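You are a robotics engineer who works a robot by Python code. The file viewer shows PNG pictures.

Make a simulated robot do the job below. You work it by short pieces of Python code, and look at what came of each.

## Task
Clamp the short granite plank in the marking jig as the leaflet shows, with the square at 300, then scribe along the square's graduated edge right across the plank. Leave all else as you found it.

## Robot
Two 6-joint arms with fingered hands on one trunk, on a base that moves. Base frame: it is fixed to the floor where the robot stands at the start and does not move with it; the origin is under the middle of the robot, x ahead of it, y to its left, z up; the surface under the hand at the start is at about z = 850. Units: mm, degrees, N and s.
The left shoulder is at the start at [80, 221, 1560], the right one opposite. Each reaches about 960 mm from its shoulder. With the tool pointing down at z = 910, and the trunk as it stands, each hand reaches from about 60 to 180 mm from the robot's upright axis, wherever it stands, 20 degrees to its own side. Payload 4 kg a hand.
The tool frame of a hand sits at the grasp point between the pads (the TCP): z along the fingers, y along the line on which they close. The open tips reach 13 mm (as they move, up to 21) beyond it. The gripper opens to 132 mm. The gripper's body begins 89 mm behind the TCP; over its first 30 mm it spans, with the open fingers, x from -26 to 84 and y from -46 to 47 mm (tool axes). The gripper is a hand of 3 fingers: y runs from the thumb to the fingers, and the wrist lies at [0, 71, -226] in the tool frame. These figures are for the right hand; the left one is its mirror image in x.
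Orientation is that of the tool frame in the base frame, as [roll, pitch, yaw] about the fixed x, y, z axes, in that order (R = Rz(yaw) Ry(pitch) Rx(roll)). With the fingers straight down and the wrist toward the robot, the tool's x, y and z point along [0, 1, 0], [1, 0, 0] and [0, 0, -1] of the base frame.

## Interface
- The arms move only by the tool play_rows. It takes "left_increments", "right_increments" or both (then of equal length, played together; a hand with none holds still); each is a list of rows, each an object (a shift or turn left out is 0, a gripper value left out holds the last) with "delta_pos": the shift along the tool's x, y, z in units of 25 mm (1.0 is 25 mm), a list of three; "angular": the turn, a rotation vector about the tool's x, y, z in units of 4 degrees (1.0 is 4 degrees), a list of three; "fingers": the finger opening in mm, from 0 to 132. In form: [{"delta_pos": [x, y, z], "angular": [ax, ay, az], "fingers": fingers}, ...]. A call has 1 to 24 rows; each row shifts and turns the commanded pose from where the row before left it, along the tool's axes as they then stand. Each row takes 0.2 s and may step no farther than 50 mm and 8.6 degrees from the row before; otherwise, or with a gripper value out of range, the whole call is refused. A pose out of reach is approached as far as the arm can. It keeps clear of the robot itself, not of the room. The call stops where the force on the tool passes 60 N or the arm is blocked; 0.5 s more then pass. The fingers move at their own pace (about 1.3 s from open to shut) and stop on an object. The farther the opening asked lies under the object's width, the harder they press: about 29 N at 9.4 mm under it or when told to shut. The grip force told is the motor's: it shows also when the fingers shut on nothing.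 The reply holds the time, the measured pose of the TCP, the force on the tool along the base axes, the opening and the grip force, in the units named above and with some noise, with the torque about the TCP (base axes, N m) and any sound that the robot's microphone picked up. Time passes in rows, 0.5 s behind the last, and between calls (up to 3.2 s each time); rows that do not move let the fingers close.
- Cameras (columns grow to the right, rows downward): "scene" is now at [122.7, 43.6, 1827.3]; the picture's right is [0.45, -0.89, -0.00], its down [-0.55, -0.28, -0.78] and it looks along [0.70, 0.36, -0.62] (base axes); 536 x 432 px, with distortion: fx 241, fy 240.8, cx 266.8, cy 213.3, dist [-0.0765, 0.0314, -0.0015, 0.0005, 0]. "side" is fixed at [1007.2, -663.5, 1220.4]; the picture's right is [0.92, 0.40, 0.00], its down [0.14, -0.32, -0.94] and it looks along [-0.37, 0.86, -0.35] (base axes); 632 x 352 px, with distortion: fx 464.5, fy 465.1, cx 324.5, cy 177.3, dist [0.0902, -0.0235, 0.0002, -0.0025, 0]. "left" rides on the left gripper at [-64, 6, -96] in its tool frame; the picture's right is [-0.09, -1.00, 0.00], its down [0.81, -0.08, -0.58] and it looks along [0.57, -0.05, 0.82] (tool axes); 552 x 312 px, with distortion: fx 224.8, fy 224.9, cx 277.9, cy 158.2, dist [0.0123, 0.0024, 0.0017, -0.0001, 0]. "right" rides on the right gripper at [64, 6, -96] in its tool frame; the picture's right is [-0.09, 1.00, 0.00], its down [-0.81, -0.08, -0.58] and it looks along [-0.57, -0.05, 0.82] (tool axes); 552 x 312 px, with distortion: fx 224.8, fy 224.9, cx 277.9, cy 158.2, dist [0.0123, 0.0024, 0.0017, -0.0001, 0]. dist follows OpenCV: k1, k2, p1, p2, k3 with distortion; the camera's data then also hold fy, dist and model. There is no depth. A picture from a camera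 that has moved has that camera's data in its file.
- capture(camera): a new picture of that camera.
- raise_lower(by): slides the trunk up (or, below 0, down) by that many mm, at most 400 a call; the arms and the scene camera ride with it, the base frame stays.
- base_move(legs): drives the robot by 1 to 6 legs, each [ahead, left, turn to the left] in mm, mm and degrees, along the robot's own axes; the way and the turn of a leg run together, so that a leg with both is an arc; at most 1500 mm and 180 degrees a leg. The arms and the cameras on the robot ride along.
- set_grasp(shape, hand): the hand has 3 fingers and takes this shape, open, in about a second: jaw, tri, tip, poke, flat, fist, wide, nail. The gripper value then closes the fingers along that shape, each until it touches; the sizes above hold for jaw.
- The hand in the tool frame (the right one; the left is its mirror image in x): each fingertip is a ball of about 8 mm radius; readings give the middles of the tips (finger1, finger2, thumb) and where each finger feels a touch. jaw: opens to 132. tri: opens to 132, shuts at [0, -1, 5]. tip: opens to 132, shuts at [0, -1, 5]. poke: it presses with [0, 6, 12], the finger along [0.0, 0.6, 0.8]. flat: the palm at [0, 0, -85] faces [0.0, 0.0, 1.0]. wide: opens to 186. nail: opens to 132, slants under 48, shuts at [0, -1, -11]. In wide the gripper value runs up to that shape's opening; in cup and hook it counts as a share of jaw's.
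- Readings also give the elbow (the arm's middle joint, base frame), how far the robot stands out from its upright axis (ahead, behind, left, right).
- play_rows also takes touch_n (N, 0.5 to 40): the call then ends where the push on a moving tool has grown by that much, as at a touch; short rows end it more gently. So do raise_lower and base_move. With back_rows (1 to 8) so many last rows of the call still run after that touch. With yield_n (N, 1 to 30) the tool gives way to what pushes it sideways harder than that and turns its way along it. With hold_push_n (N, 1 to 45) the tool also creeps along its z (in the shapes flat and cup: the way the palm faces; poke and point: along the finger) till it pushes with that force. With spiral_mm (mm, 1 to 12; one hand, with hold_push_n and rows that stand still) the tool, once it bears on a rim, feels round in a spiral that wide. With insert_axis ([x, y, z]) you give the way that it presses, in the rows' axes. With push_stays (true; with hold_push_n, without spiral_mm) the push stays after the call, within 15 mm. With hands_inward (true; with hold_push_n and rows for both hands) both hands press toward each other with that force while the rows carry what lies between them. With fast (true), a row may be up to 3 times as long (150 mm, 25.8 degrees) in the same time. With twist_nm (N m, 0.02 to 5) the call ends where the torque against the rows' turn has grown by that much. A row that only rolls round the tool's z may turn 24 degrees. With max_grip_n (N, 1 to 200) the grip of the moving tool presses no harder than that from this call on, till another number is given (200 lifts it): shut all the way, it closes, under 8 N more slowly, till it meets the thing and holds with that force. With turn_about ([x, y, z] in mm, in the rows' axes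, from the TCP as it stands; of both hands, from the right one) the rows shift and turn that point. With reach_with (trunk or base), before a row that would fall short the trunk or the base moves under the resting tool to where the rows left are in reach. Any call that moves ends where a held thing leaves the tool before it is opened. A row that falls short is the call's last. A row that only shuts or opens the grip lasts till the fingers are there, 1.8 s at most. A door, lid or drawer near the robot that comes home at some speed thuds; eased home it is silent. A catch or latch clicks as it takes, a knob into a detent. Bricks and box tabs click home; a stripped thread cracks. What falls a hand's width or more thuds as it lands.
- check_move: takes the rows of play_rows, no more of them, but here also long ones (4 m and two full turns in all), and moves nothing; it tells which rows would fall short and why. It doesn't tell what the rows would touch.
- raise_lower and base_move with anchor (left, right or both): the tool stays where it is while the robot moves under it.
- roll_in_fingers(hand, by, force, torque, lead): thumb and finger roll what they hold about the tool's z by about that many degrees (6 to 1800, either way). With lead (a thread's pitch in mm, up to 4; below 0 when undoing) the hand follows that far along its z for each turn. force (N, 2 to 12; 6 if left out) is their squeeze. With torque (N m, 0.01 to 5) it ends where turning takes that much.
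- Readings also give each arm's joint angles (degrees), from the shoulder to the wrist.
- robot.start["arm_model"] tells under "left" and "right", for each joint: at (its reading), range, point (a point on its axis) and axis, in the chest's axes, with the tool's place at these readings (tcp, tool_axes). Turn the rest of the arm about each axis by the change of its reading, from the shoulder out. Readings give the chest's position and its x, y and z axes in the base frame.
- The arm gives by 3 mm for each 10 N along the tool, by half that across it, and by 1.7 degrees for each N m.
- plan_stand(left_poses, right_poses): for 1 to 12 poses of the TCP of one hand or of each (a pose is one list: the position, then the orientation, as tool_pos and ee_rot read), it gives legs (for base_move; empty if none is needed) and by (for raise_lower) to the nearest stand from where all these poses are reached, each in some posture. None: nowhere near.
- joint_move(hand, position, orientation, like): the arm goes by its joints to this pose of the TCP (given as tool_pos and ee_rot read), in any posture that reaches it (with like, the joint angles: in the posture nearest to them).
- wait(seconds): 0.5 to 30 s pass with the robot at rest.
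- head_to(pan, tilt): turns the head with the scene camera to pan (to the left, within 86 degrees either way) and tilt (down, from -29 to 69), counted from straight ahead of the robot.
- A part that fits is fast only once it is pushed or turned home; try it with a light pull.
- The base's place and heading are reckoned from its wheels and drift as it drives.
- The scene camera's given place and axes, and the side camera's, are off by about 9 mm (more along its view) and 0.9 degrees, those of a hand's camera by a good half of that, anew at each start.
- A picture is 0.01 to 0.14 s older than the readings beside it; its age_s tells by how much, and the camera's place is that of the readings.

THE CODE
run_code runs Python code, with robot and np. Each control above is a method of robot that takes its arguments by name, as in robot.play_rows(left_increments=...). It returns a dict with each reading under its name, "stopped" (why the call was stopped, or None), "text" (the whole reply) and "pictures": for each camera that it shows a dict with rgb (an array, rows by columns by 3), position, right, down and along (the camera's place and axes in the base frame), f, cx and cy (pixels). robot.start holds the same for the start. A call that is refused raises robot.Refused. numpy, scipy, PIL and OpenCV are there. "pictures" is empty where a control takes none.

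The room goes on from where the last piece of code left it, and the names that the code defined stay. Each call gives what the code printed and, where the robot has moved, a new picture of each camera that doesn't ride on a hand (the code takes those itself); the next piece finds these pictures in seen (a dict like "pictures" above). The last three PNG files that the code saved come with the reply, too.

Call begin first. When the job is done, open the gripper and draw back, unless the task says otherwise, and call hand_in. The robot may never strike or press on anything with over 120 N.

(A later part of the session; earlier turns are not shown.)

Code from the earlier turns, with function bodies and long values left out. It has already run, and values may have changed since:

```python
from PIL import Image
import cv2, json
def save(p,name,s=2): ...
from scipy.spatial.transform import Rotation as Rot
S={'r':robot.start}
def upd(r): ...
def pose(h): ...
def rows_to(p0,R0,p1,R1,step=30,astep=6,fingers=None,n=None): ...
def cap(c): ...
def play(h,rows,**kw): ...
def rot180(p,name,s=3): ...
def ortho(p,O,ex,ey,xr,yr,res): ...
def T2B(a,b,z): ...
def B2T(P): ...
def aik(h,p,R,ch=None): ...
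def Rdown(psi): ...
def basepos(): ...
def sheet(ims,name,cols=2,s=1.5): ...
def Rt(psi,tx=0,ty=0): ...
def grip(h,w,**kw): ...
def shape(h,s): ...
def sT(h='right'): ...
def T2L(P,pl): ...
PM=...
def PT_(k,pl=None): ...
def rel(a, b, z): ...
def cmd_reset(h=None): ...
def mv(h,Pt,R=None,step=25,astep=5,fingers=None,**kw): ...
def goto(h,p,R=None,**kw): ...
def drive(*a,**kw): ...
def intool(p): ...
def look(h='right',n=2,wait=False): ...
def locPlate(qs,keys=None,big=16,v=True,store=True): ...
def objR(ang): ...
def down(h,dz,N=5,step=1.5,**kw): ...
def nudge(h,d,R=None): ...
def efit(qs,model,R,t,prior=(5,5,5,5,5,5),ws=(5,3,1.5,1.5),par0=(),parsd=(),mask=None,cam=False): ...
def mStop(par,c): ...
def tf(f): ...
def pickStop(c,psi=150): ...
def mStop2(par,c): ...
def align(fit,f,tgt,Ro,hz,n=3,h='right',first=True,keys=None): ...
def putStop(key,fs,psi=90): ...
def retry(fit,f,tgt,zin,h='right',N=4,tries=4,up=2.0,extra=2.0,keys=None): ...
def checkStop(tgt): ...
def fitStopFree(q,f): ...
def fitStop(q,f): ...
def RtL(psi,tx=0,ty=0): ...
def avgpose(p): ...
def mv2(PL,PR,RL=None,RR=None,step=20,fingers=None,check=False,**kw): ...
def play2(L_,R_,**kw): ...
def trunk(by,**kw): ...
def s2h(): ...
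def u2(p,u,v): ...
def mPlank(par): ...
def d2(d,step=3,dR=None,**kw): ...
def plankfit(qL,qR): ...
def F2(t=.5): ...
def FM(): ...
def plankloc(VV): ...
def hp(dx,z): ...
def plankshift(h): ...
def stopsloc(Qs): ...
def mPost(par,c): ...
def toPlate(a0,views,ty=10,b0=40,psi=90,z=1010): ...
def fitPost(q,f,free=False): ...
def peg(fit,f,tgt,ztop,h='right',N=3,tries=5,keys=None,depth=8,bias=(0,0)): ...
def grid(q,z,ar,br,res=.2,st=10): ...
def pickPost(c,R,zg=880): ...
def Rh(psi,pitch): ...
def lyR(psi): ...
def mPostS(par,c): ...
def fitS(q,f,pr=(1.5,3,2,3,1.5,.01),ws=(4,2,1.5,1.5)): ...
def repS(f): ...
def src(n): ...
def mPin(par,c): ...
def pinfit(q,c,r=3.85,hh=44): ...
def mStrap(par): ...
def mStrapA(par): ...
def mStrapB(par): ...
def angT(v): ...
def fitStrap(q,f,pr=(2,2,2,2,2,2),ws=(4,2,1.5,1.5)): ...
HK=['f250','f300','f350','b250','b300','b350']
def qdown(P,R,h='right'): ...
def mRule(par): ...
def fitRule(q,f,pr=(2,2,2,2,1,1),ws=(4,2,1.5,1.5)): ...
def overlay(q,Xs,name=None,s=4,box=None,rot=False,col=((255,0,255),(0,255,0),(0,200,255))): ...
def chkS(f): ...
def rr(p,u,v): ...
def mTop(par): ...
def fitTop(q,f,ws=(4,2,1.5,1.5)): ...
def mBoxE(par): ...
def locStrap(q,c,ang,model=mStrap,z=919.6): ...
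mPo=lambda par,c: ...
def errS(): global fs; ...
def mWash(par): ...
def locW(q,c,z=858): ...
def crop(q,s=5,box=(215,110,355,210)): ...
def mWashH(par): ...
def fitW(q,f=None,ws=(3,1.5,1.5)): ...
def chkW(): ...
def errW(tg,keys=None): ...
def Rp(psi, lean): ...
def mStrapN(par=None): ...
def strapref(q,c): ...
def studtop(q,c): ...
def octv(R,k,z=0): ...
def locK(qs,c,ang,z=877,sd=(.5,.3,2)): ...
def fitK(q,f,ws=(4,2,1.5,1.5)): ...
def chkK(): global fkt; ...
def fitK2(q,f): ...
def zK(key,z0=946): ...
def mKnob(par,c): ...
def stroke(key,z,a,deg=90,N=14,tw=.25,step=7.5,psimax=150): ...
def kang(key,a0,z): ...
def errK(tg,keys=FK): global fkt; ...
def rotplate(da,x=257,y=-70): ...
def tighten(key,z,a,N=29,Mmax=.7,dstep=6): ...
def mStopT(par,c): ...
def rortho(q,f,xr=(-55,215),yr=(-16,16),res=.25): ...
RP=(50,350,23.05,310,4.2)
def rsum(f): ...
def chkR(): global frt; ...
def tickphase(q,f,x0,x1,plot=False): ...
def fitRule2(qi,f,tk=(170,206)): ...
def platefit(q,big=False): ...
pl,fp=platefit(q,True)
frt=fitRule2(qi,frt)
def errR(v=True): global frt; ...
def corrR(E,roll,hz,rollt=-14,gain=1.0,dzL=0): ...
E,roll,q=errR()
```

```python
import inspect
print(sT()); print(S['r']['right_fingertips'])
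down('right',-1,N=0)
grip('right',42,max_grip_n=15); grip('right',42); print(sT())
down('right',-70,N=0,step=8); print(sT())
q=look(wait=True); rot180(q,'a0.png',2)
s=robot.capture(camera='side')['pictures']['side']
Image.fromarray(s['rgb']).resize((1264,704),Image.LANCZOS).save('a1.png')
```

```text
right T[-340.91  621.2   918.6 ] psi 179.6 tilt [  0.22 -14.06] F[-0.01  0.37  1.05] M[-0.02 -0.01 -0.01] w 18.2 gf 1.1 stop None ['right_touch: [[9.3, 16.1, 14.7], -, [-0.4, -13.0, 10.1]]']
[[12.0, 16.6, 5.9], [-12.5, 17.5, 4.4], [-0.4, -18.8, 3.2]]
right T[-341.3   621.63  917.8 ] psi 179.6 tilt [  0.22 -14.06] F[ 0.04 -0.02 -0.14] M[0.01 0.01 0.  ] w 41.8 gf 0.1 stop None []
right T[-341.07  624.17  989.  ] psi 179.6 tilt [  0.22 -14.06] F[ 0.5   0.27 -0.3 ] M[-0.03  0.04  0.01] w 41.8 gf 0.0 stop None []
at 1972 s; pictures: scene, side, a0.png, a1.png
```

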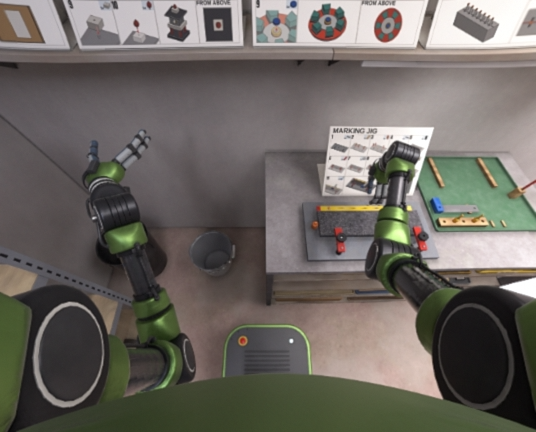

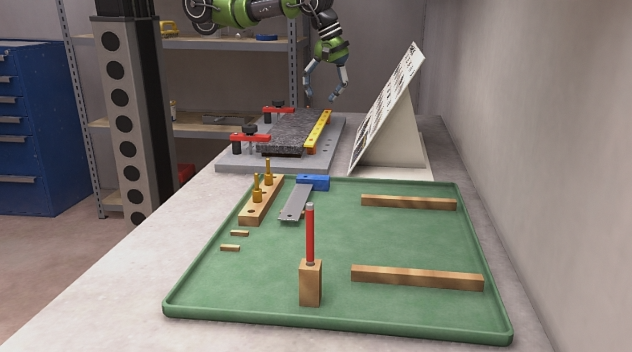

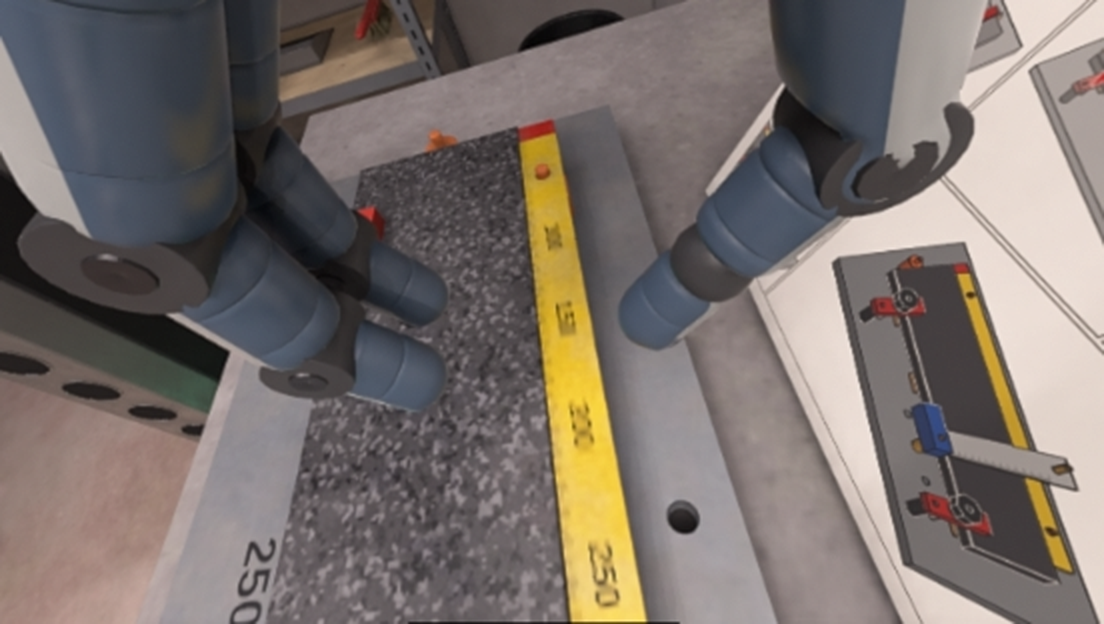

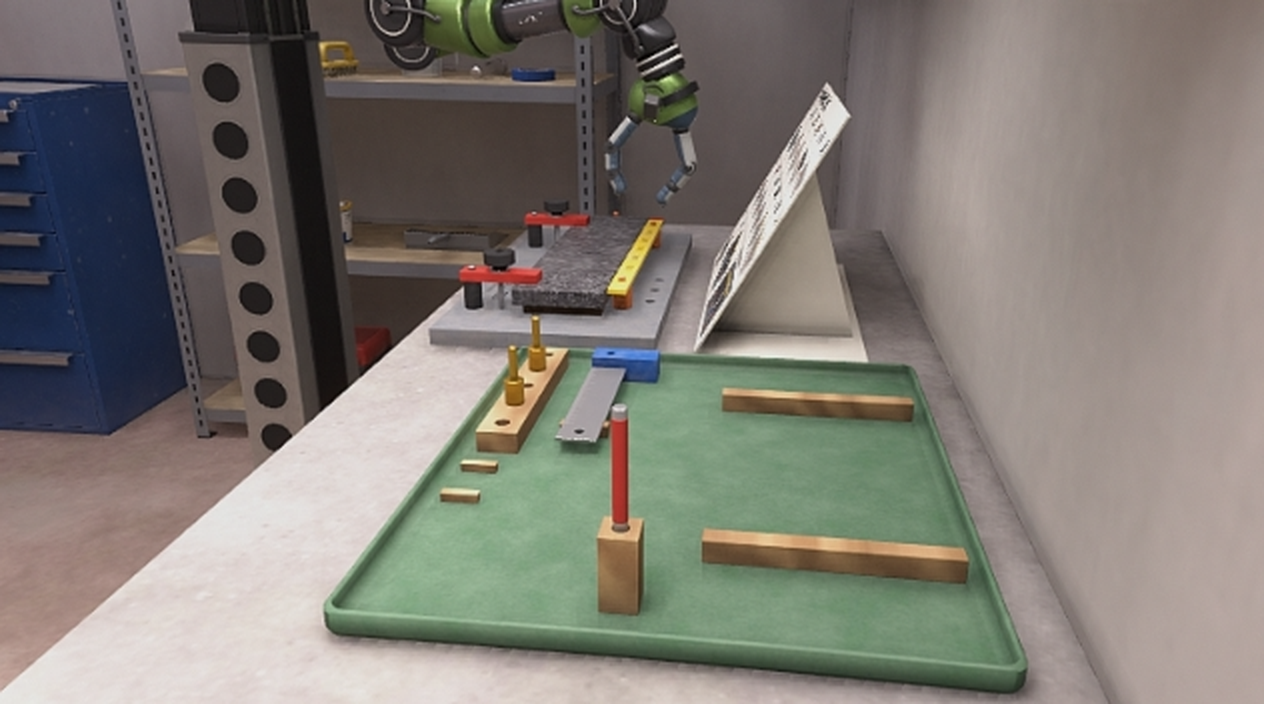

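```python
qA=q
print(RP)
mv('right',(-190,605,1000)); print(sT())
qB=look(wait=True); rot180(qB,'a0.png',2)
```

```text
(50, 350, 23.05, 310, 4.2)
right T[-189.61  606.63 1001.  ] psi 179.6 tilt [  0.12 -14.06] F[ 0.24 -0.59  0.  ] M[ 0.03  0.01 -0.02] w 41.8 gf 0.0 stop None []
at 1974 s; pictures: scene, side, a0.png
```

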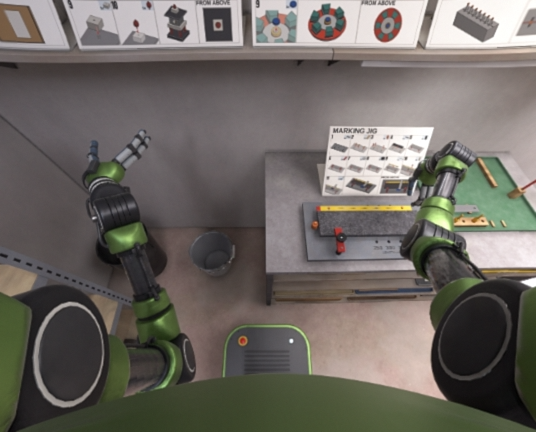

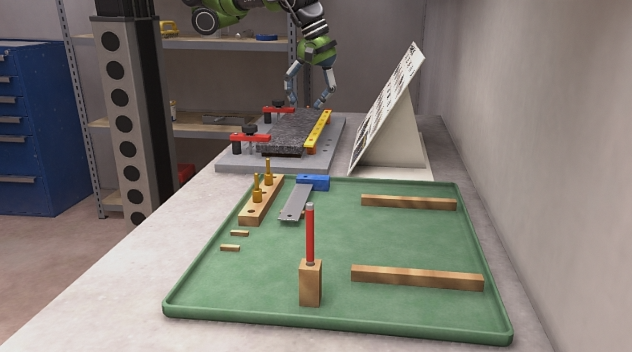

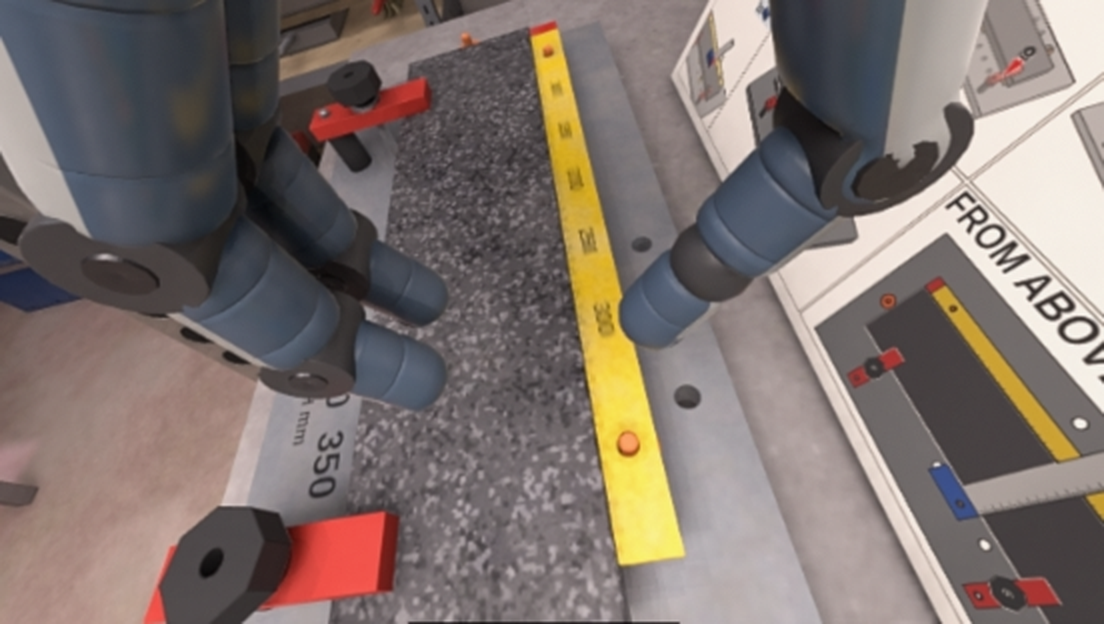

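```python
print(S['pl'])
for q in (qA,qB):
    try:
        pl,fp=platefit(q,big=True); print(pl,fp['med'])
    except Exception as e: print(e)
c=PT_((49.9,67.5,906))
f=efit([qA,qB],mRule,objR(S['pl'][2]),T2B(*c),prior=(2,2,3,2,1,1),par0=RP,parsd=(.1,.1,.03,.02,.1),ws=(5,3,1.5,1.5))
print(tf(f),B2T(f['t']+f['R']@[310,0,0]),T2L(tf(f),S['pl']),B2T(f['R'][:,2]),f['med'],f['inl'],f['sd'][:6])
sheet([overlay(qA,f['Xs'][0],s=2,box=(0,0,552,312),rot=True),overlay(qB,f['Xs'][1],s=2,box=(0,0,552,312),rot=True)],'a0.png',1,1)
s=robot.capture(camera='side')['pictures']['side']
Image.fromarray(s['rgb'][95:185,220:370]).resize((1200,720),Image.LANCZOS).save('a1.png')
```

```text
[-543.    553.      0.07]
[-541.77  554.05    0.01] 0.009771006976019452
[-542.8   553.94    0.02] 0.10165993604190954
[-492.83  621.08  905.41] [-182.84  620.18  905.69] [50.24 68.02] [-0.    0.02  1.  ] 0.12850973259036239 0.947075208913649 [0.1  0.04 0.11 0.83 0.06 0.01]
at 1974 s; pictures: a0.png, a1.png
```

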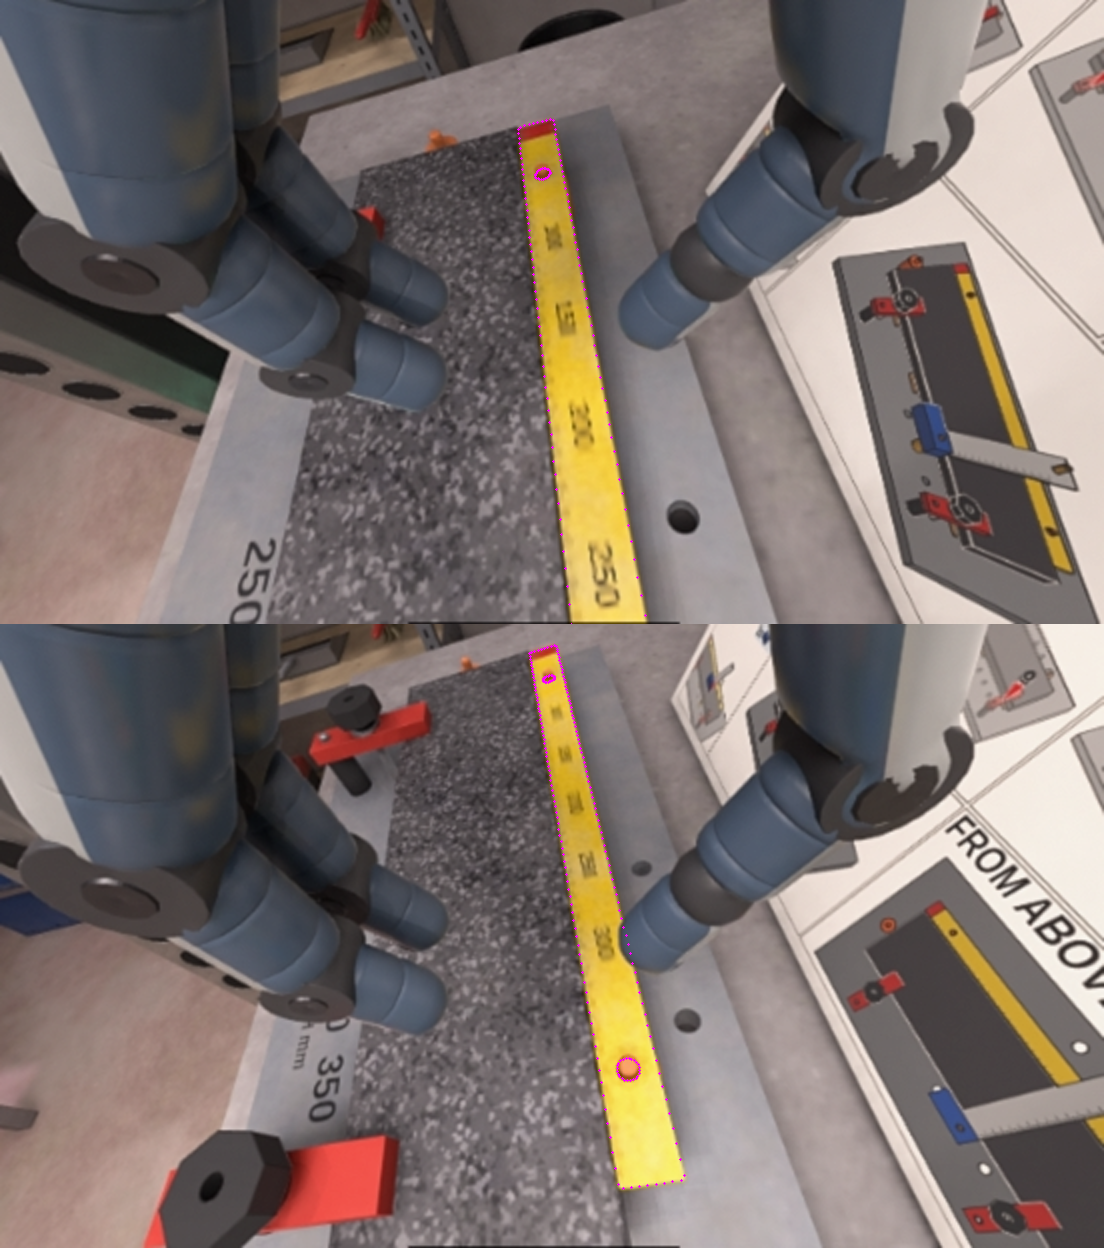

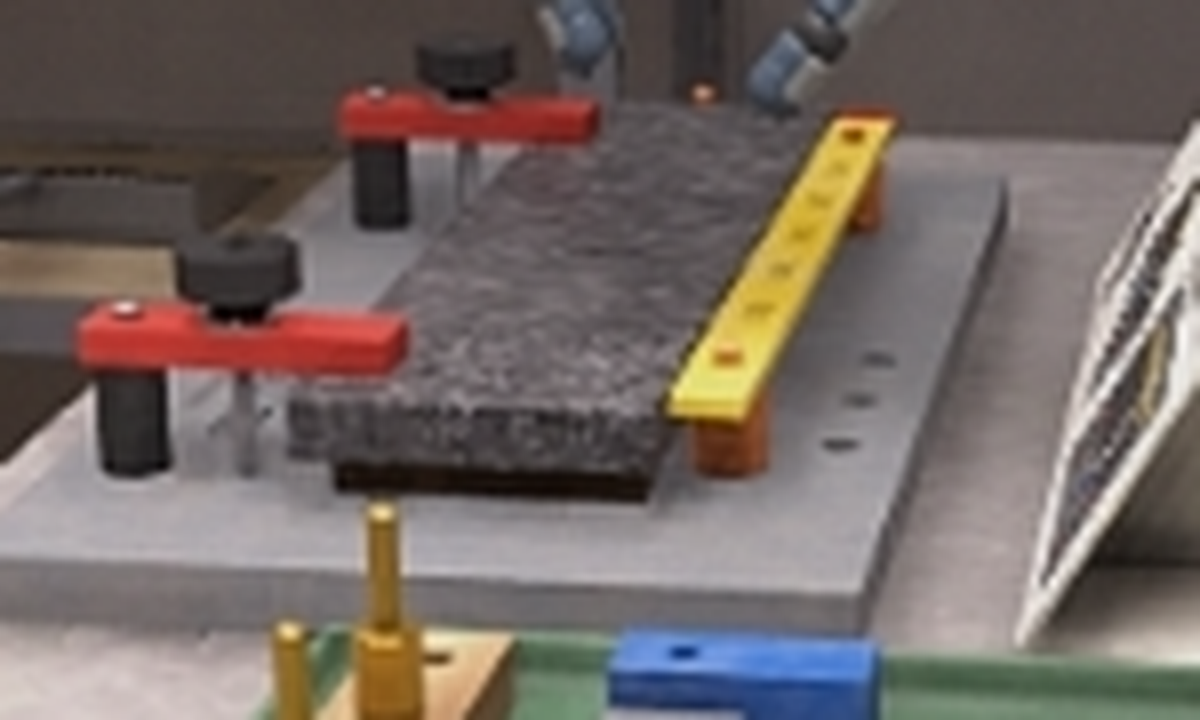

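```python
print(basepos(), S['r']['right_joint_angles'] if 'right_joint_angles' in S['r'] else [k for k in S['r']])
mv('right',(-250,560,1050),Rp(180,-14)); 
mv('right',B2T(rel(320,545,1050)),Rdown(-140)); print(sT())
P=rel(300,520,1040);R=Rdown(100); r=goto('right',P,R,q=qdown(P,R),zmin=965); print(sT())
for s_ in ('tri','tip','nail','jaw'):
    shape('right',s_)
    for w in (40,17,8,0):
        grip('right',w); grip('right',w); print(s_,w,S['r']['right_grip_width'],S['r']['right_fingertips'])
grip('right',42)
```

```text
(np.float64(-745.7818858110159), np.float64(3.9772850243652567), np.float64(-0.9000000000000004)) ['stopped', 'text', 'time_s', 'left_tool_pos', 'left_ee_rot', 'left_force', 'left_mean force', 'left_torque', 'left_grip_width', 'left_grip_force', 'left_shape', 'left_fingertips', 'left_joint angles', 'left_elbow', 'right_tool_pos', 'right_ee_rot', 'right_force', 'right_mean force', 'right_torque', 'right_grip_width', 'right_grip_force', 'right_shape', 'right_fingertips', 'right_joint angles', 'right_elbow', 'trunk travel left (down, up)', 'robot x, y, heading', 'stands out', 'chest position', 'chest axes', 'head pan, tilt', 'pictures']
right T[-427.8   548.28 1050.  ] psi -139.7 tilt [-0.1  -0.35] F[-0.43  0.65  0.  ] M[ 0.01  0.01 -0.02] w 41.8 gf 0.1 stop None []
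right T[-444.85  523.09 1040.  ] psi 99.9 tilt [-0.06 -0.21] F[-0.17  0.47  0.2 ] M[-0.03 -0.01 -0.01] w 41.8 gf 0.1 stop None []
tri 40 40.2 [[11.7, 28.3, 5.2], [-12.6, 27.5, 5.9], [0.2, -29.3, 4.2]]
tri 17 17.1 [[11.8, 15.7, 5.1], [-11.3, 15.9, 4.7], [0.2, -17.7, 4.2]]
tri 8 7.3 [[12.0, 11.5, 4.6], [-12.4, 11.1, 5.6], [-0.8, -12.9, 4.3]]
tri 0 0.1 [[12.3, 2.7, 3.8], [-11.8, 3.3, 4.0], [-0.2, -2.0, 2.7]]
tip 40 39.9 [[11.5, 27.9, 5.3], [-11.8, 28.0, 4.4], [-0.1, -29.4, 4.7]]
tip 17 18.0 [[11.8, 16.8, 4.8], [-12.1, 16.3, 4.7], [-0.7, -17.9, 4.5]]
tip 8 9.2 [[12.0, 11.5, 5.3], [-11.8, 12.3, 5.1], [0.7, -12.7, 3.1]]
tip 0 0.1 [[11.6, 2.0, 4.0], [-11.7, 3.3, 4.6], [0.3, -2.0, 1.6]]
nail 40 39.9 [[12.0, 28.5, -10.9], [-11.3, 28.1, -11.3], [0.5, -29.0, -11.7]]
nail 17 16.3 [[12.7, 17.1, -10.2], [-12.1, 15.7, -11.0], [0.3, -17.3, -11.3]]
nail 8 7.8 [[12.0, 11.9, -11.2], [-11.8, 12.2, -11.1], [-0.1, -12.8, -11.8]]
nail 0 0.0 [[11.6, 2.4, -11.4], [-11.3, 4.0, -11.6], [-0.5, -3.1, -13.7]]
jaw 40 40.7 [[11.7, 28.0, 5.8], [-11.7, 28.4, 5.3], [-0.6, -29.0, 3.8]]
jaw 17 16.4 [[11.9, 16.3, 5.4], [-11.7, 16.6, 5.0], [0.1, -17.6, 4.0]]
jaw 8 7.7 [[12.5, 12.9, 4.8], [-11.6, 11.5, 4.8], [0.2, -13.4, 4.4]]
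jaw 0 0.1 [[11.4, 3.0, 4.4], [-11.7, 3.8, 4.4], [-0.2, -1.9, 2.0]]
at 2023 s; pictures: scene, side
```

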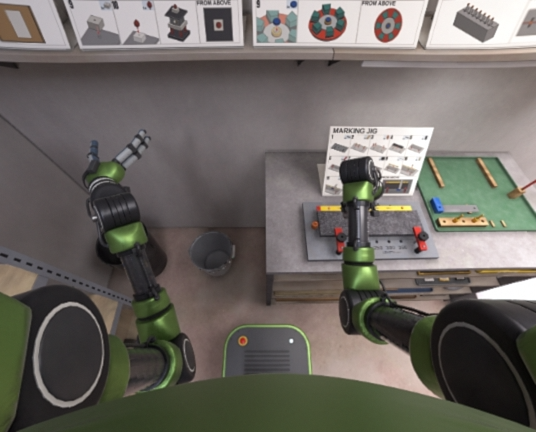

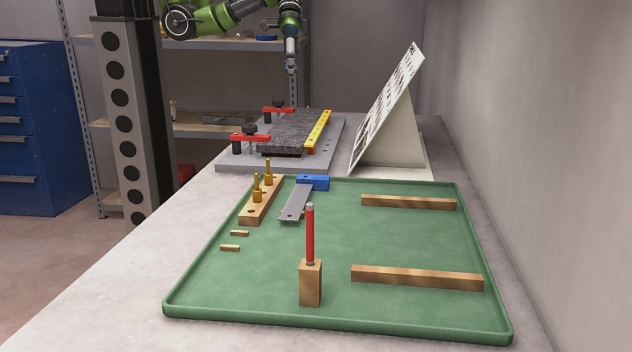

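```python
drive(-600,0); print(basepos())
grip('right',100)
r=mv('right',(-330,610,1040),Rt(90,0,0)); print(sT())
q=look(wait=True); rot180(q,'a0.png',2.5)
r=mv('right',(-330,660,1000),Rt(90,0,0)) if False else None
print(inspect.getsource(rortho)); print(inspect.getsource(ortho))
```

```text
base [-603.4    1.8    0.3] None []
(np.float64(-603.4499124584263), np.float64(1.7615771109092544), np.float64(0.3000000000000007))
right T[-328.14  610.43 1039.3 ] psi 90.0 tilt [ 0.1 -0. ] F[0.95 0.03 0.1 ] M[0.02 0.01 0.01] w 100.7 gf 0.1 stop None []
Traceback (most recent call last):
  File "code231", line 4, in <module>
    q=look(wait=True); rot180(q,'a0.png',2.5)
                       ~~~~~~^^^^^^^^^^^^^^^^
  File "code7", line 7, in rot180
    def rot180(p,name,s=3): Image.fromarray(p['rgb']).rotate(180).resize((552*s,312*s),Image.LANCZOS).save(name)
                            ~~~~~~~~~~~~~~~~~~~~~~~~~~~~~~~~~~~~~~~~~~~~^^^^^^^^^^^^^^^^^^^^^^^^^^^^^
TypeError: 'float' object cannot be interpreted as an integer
at 2028 s; pictures: scene, side
```

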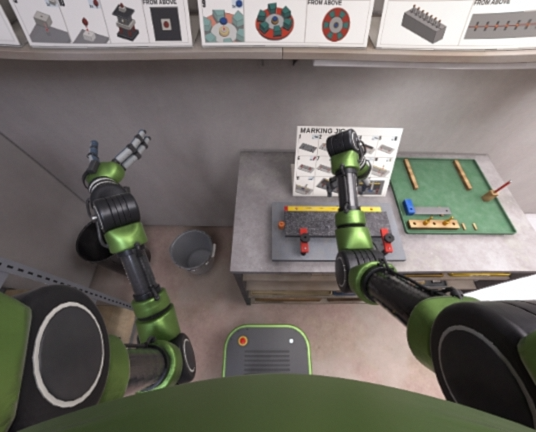

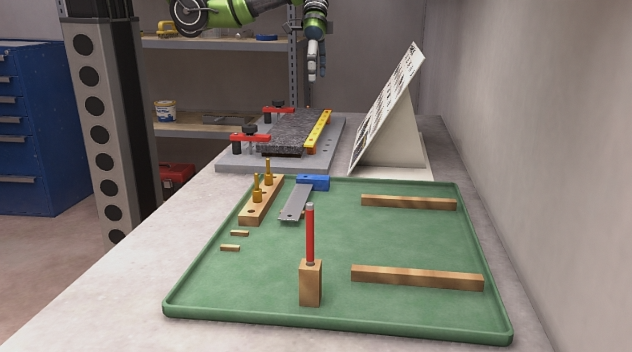

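```python
rot180(q,'a0.png',3)
r=mv('right',(-300,660,1000),Rt(90,0,0)); print(sT())
q2=look(n=3,wait=True); rot180(q2,'a1.png',3)
```

```text
right T[-299.51  658.48 1001.  ] psi 90.1 tilt [0. 0.] F[-0.1   1.07 -1.3 ] M[ 0.03 -0.02 -0.01] w 100.7 gf 0.0 stop None []
at 2030 s; pictures: scene, side, a0.png, a1.png
```

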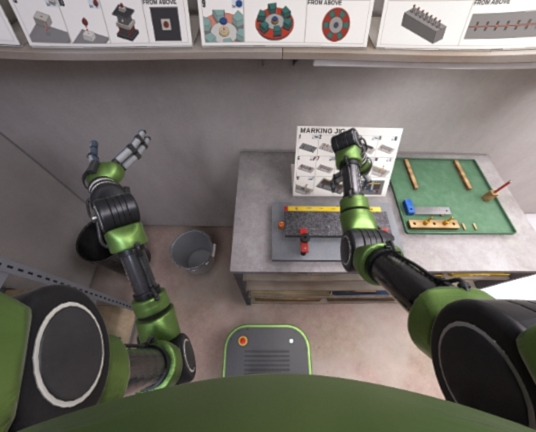

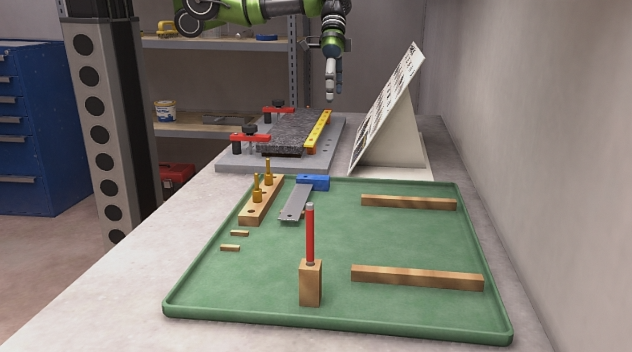

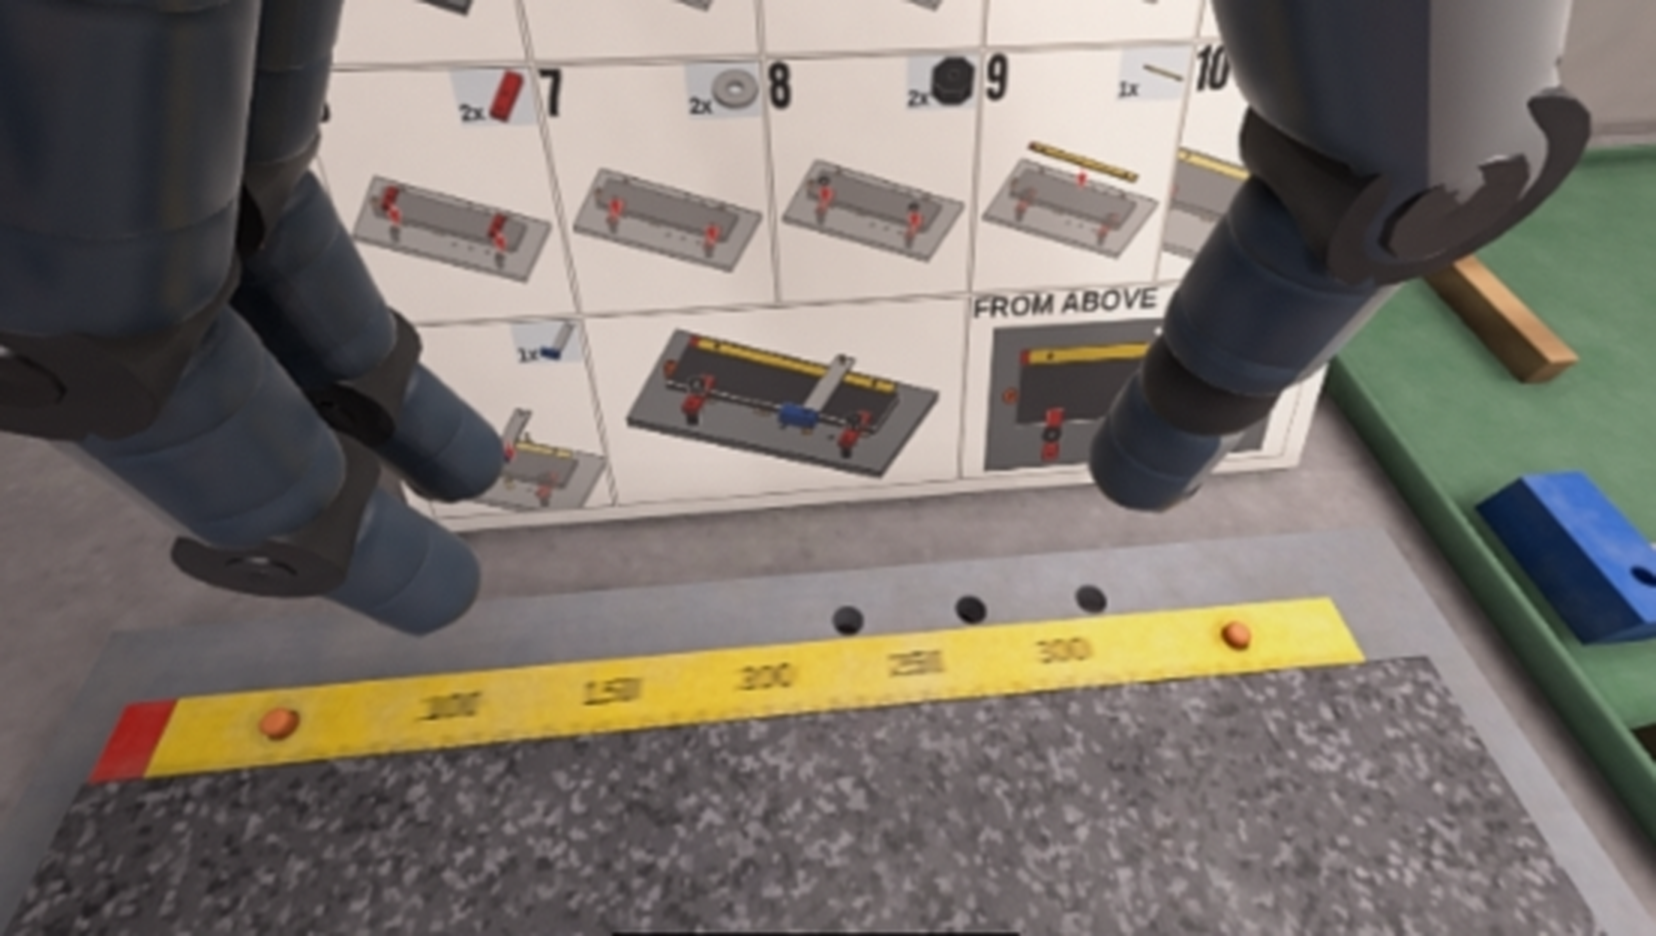

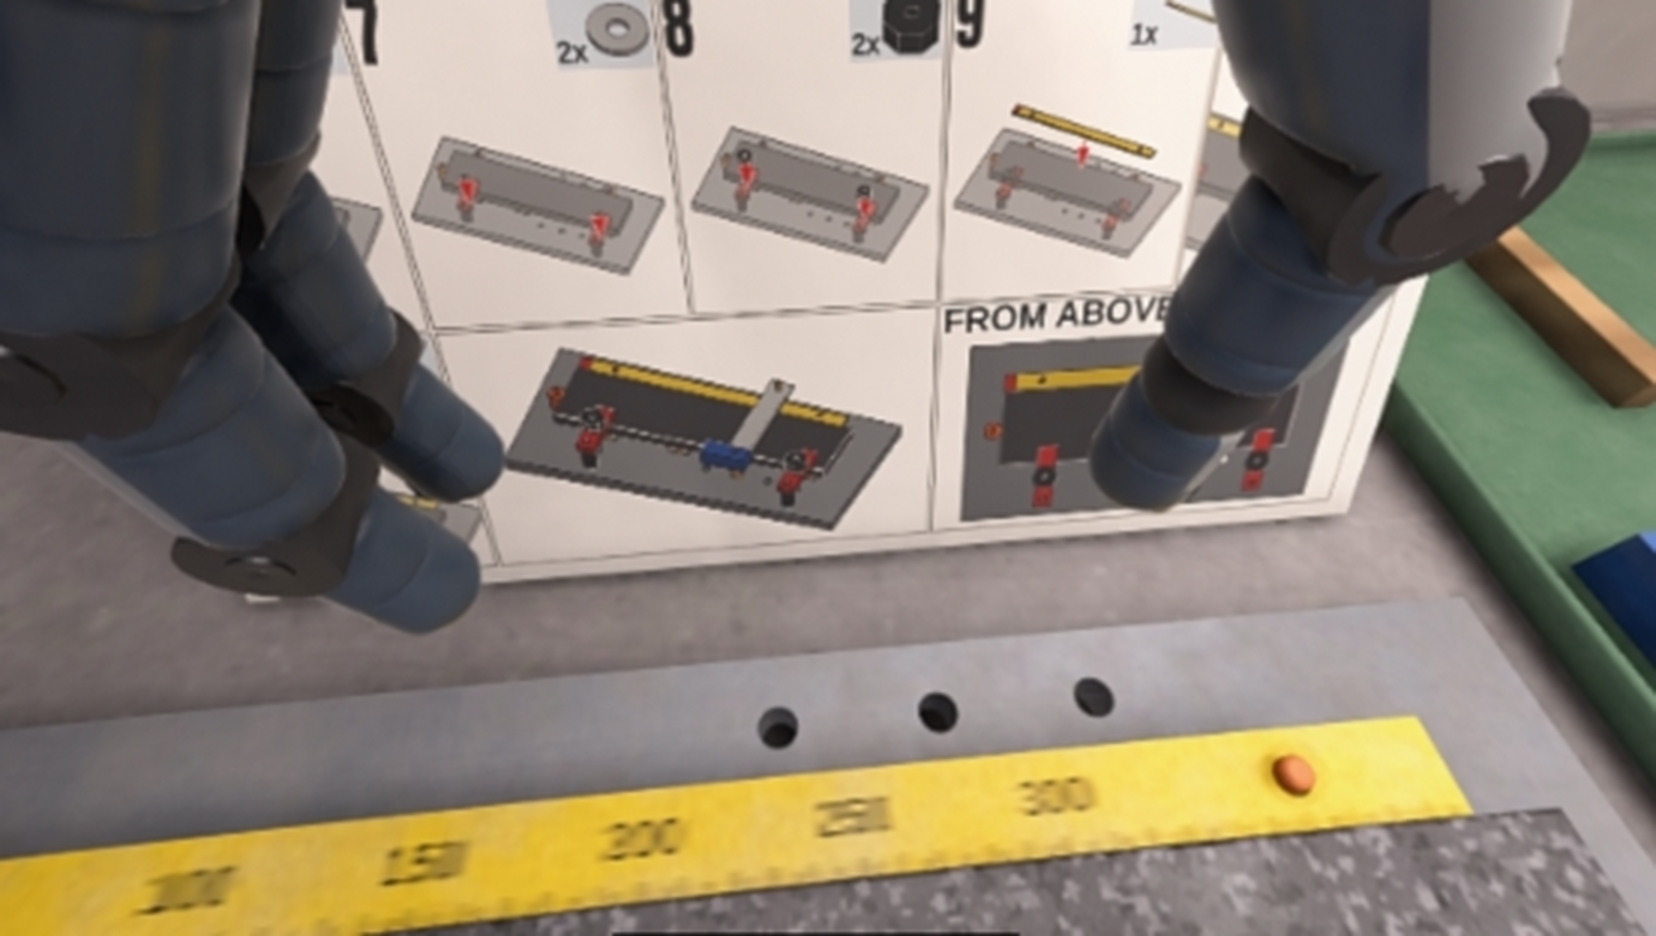

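```python
r=mv('right',(-150,665,1030),Rt(90,0,0)); print(sT())
q3=look(n=3,wait=True); rot180(q3,'a0.png',3)
r=mv('right',(-150,690,985),Rt(90,0,0)); print(sT())
q4=look(n=3,wait=True); rot180(q4,'a1.png',3)
mv('right',(-150,620,1030))
```

```text
right T[-150.72  667.18 1030.7 ] psi 90.0 tilt [-0.1  0. ] F[-0.01  0.32  0.4 ] M[0.   0.   0.02] w 100.8 gf 0.0 stop None []
right T[-150.35  688.14  986.7 ] psi 90.1 tilt [0. 0.] F[-0.17  0.47 -0.5 ] M[ 0.01 -0.    0.01] w 100.8 gf 0.1 stop None []
at 2036 s; pictures: scene, side, a0.png, a1.png
```

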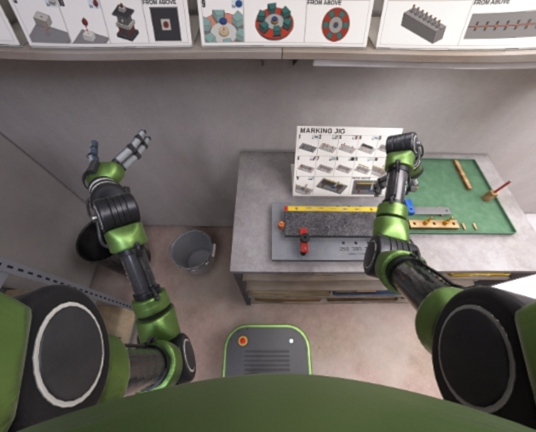

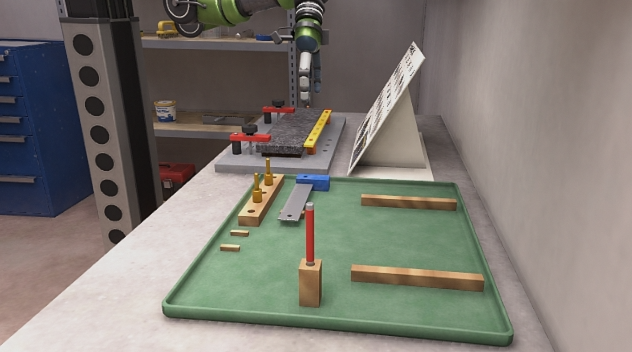

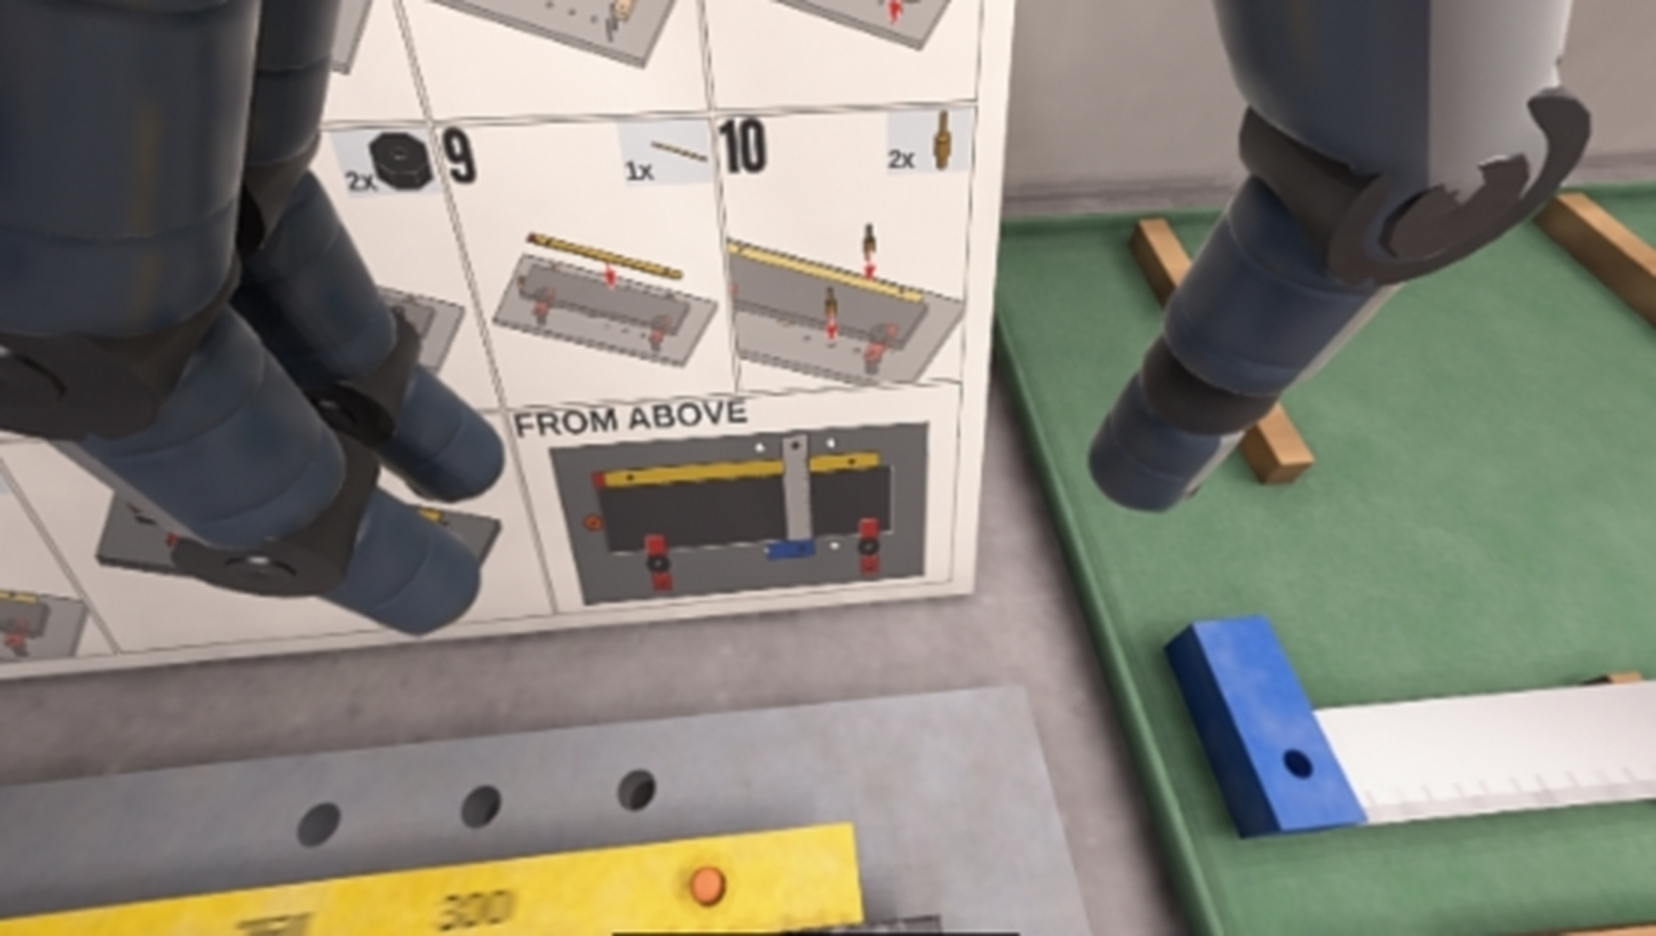

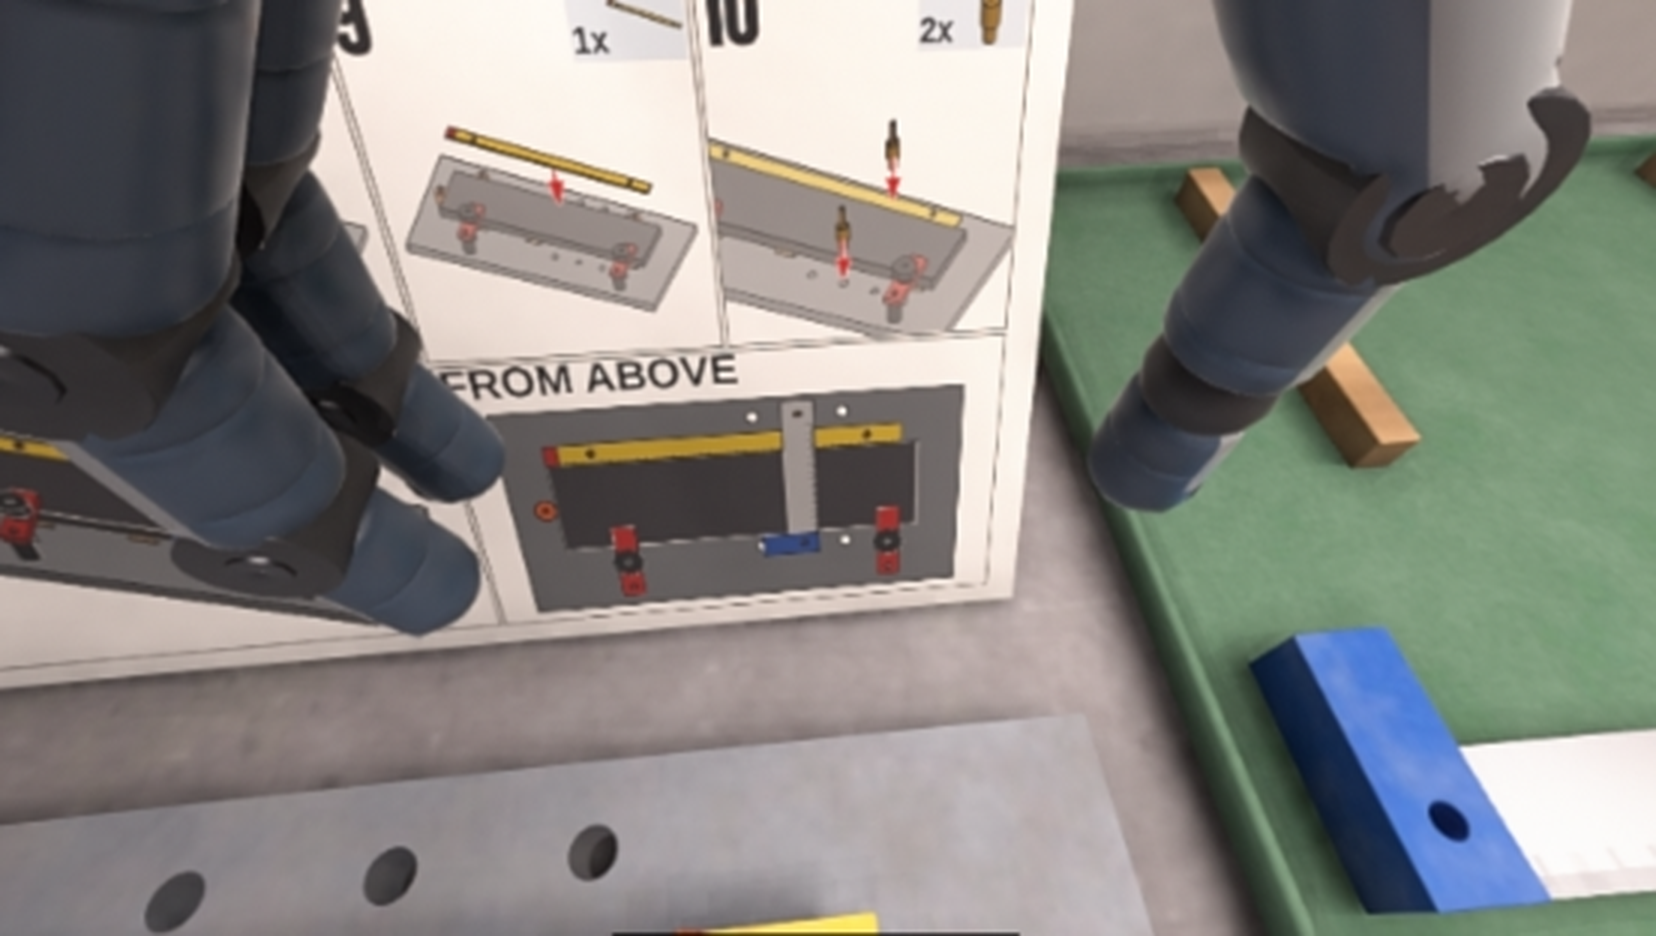

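```python
grip('right',42)
mv('right',B2T(rel(300,520,1050)),Rdown(100))
drive(-400,0); print(basepos())
def bestq(Pt,R,h='right'):
    o=[(np.round(q_).astype(int).tolist(),round(float(m),1)) for q_,m in aik(h,T2B(*Pt),R)]; return o
for Pt in [(48,570,925),(134,569,925),(-261,483,925),(-261,651,925)]:
    for psi in (60,90,120):
        print(Pt,psi,bestq(Pt,Rdown(psi))[:2])
print(S['r']['right_joint angles'],S['r']['chest position'])
```

```text
base [-399.1   -1.2    0.3] None []
(np.float64(-399.07654160870936), np.float64(-1.2057933620984775), np.float64(0.3000000000000007))
(48, 570, 925) 60 [([18, 29, 0, 58, 141, 95, 102], 19.6), ([18, 29, 0, 58, -39, -95, -78], 19.6)]
(48, 570, 925) 90 [([18, 22, 0, 69, 141, 79, 76], 22.5), ([18, 22, 0, 69, -39, -79, -104], 35.7)]
(48, 570, 925) 120 [([20, 16, 0, 77, 152, 63, 46], 11.6), ([20, 16, 0, 77, -28, -63, -134], 38.3)]
(134, 569, 925) 60 [([26, 36, 0, 46, 140, 86, 99], 23.8), ([26, 36, 0, 46, -40, -86, -81], 28.6)]
(134, 569, 925) 90 [([27, 28, 0, 59, 143, 71, 71], 21.5), ([27, 28, 0, 59, -37, -71, -109], 43.7)]
(134, 569, 925) 120 [([29, 22, 0, 68, 157, 57, 38], 7.4), ([29, 22, 0, 68, -23, -57, -142], 30.4)]
(-261, 483, 925) 60 [([-18, 13, 0, 82, 150, 122, 128], -7.3), ([-18, 13, 0, 82, -30, -122, -52], -7.3)]
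(-261, 483, 925) 90 [([-20, 8, 0, 88, 141, 108, 102], 7.3), ([-20, 8, 0, 88, -39, -108, -78], 7.3)]
(-261, 483, 925) 120 [([-21, 2, 0, 95, 141, 90, 79], 23.4), ([-21, 2, 0, 95, -39, -90, -101], 25.2)]
(-261, 651, 925) 60 []
(-261, 651, 925) 90 [([-15, 39, 0, 40, 142, 91, 108], 22.4), ([-15, 39, 0, 40, -38, -91, -72], 23.8)]
(-261, 651, 925) 120 [([-15, 30, 0, 56, 140, 77, 81], 23.5), ([-15, 30, 0, 56, -40, -77, -99], 37.8)]
[2.0, 9.4, 0.0, 107.5, -40.3, -103.3, -116.0] [-111.2, 382.4, 1519.8]
at 2043 s; pictures: scene, side
```

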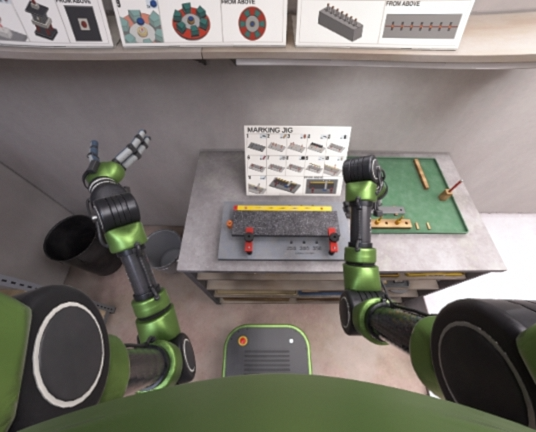

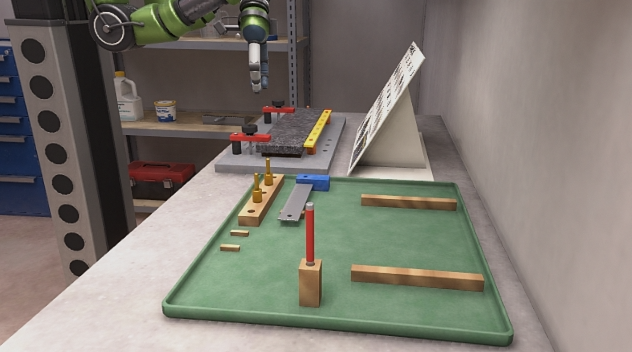

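```python
R=Rdown(105)
mv('right',(-255,490,990),R); q1=look(wait=True)
mv('right',(-255,640,985),R); q2=look(wait=True)
locPlate([q1,q2],keys=HK)
mv('right',(-100,570,1010),R)
mv('right',(48,545,975),R); p1=look(n=3,wait=True)
mv('right',(92,570,965),R); p2=look(n=3,wait=True)
mv('right',(134,545,975),R); p3=look(n=3,wait=True)
sheet([q1['rgb'][::-1,::-1],q2['rgb'][::-1,::-1]],'a0.png',1,2)
sheet([p1['rgb'][::-1,::-1],p2['rgb'][::-1,::-1],p3['rgb'][::-1,::-1]],'a1.png',1,2)
```

```text
view 0 ['f250', 'f300', 'f350'] mean [-0.01  0.23] sd [0.04 0.07]
 view 1 ['b250', 'b300', 'b350'] mean [ 0.01 -0.22] sd [0.15 0.02]
plate [-539.69  552.02    0.16] change [ 3.31 -0.98  0.09]
at 2055 s; pictures: scene, side, a0.png, a1.png
```

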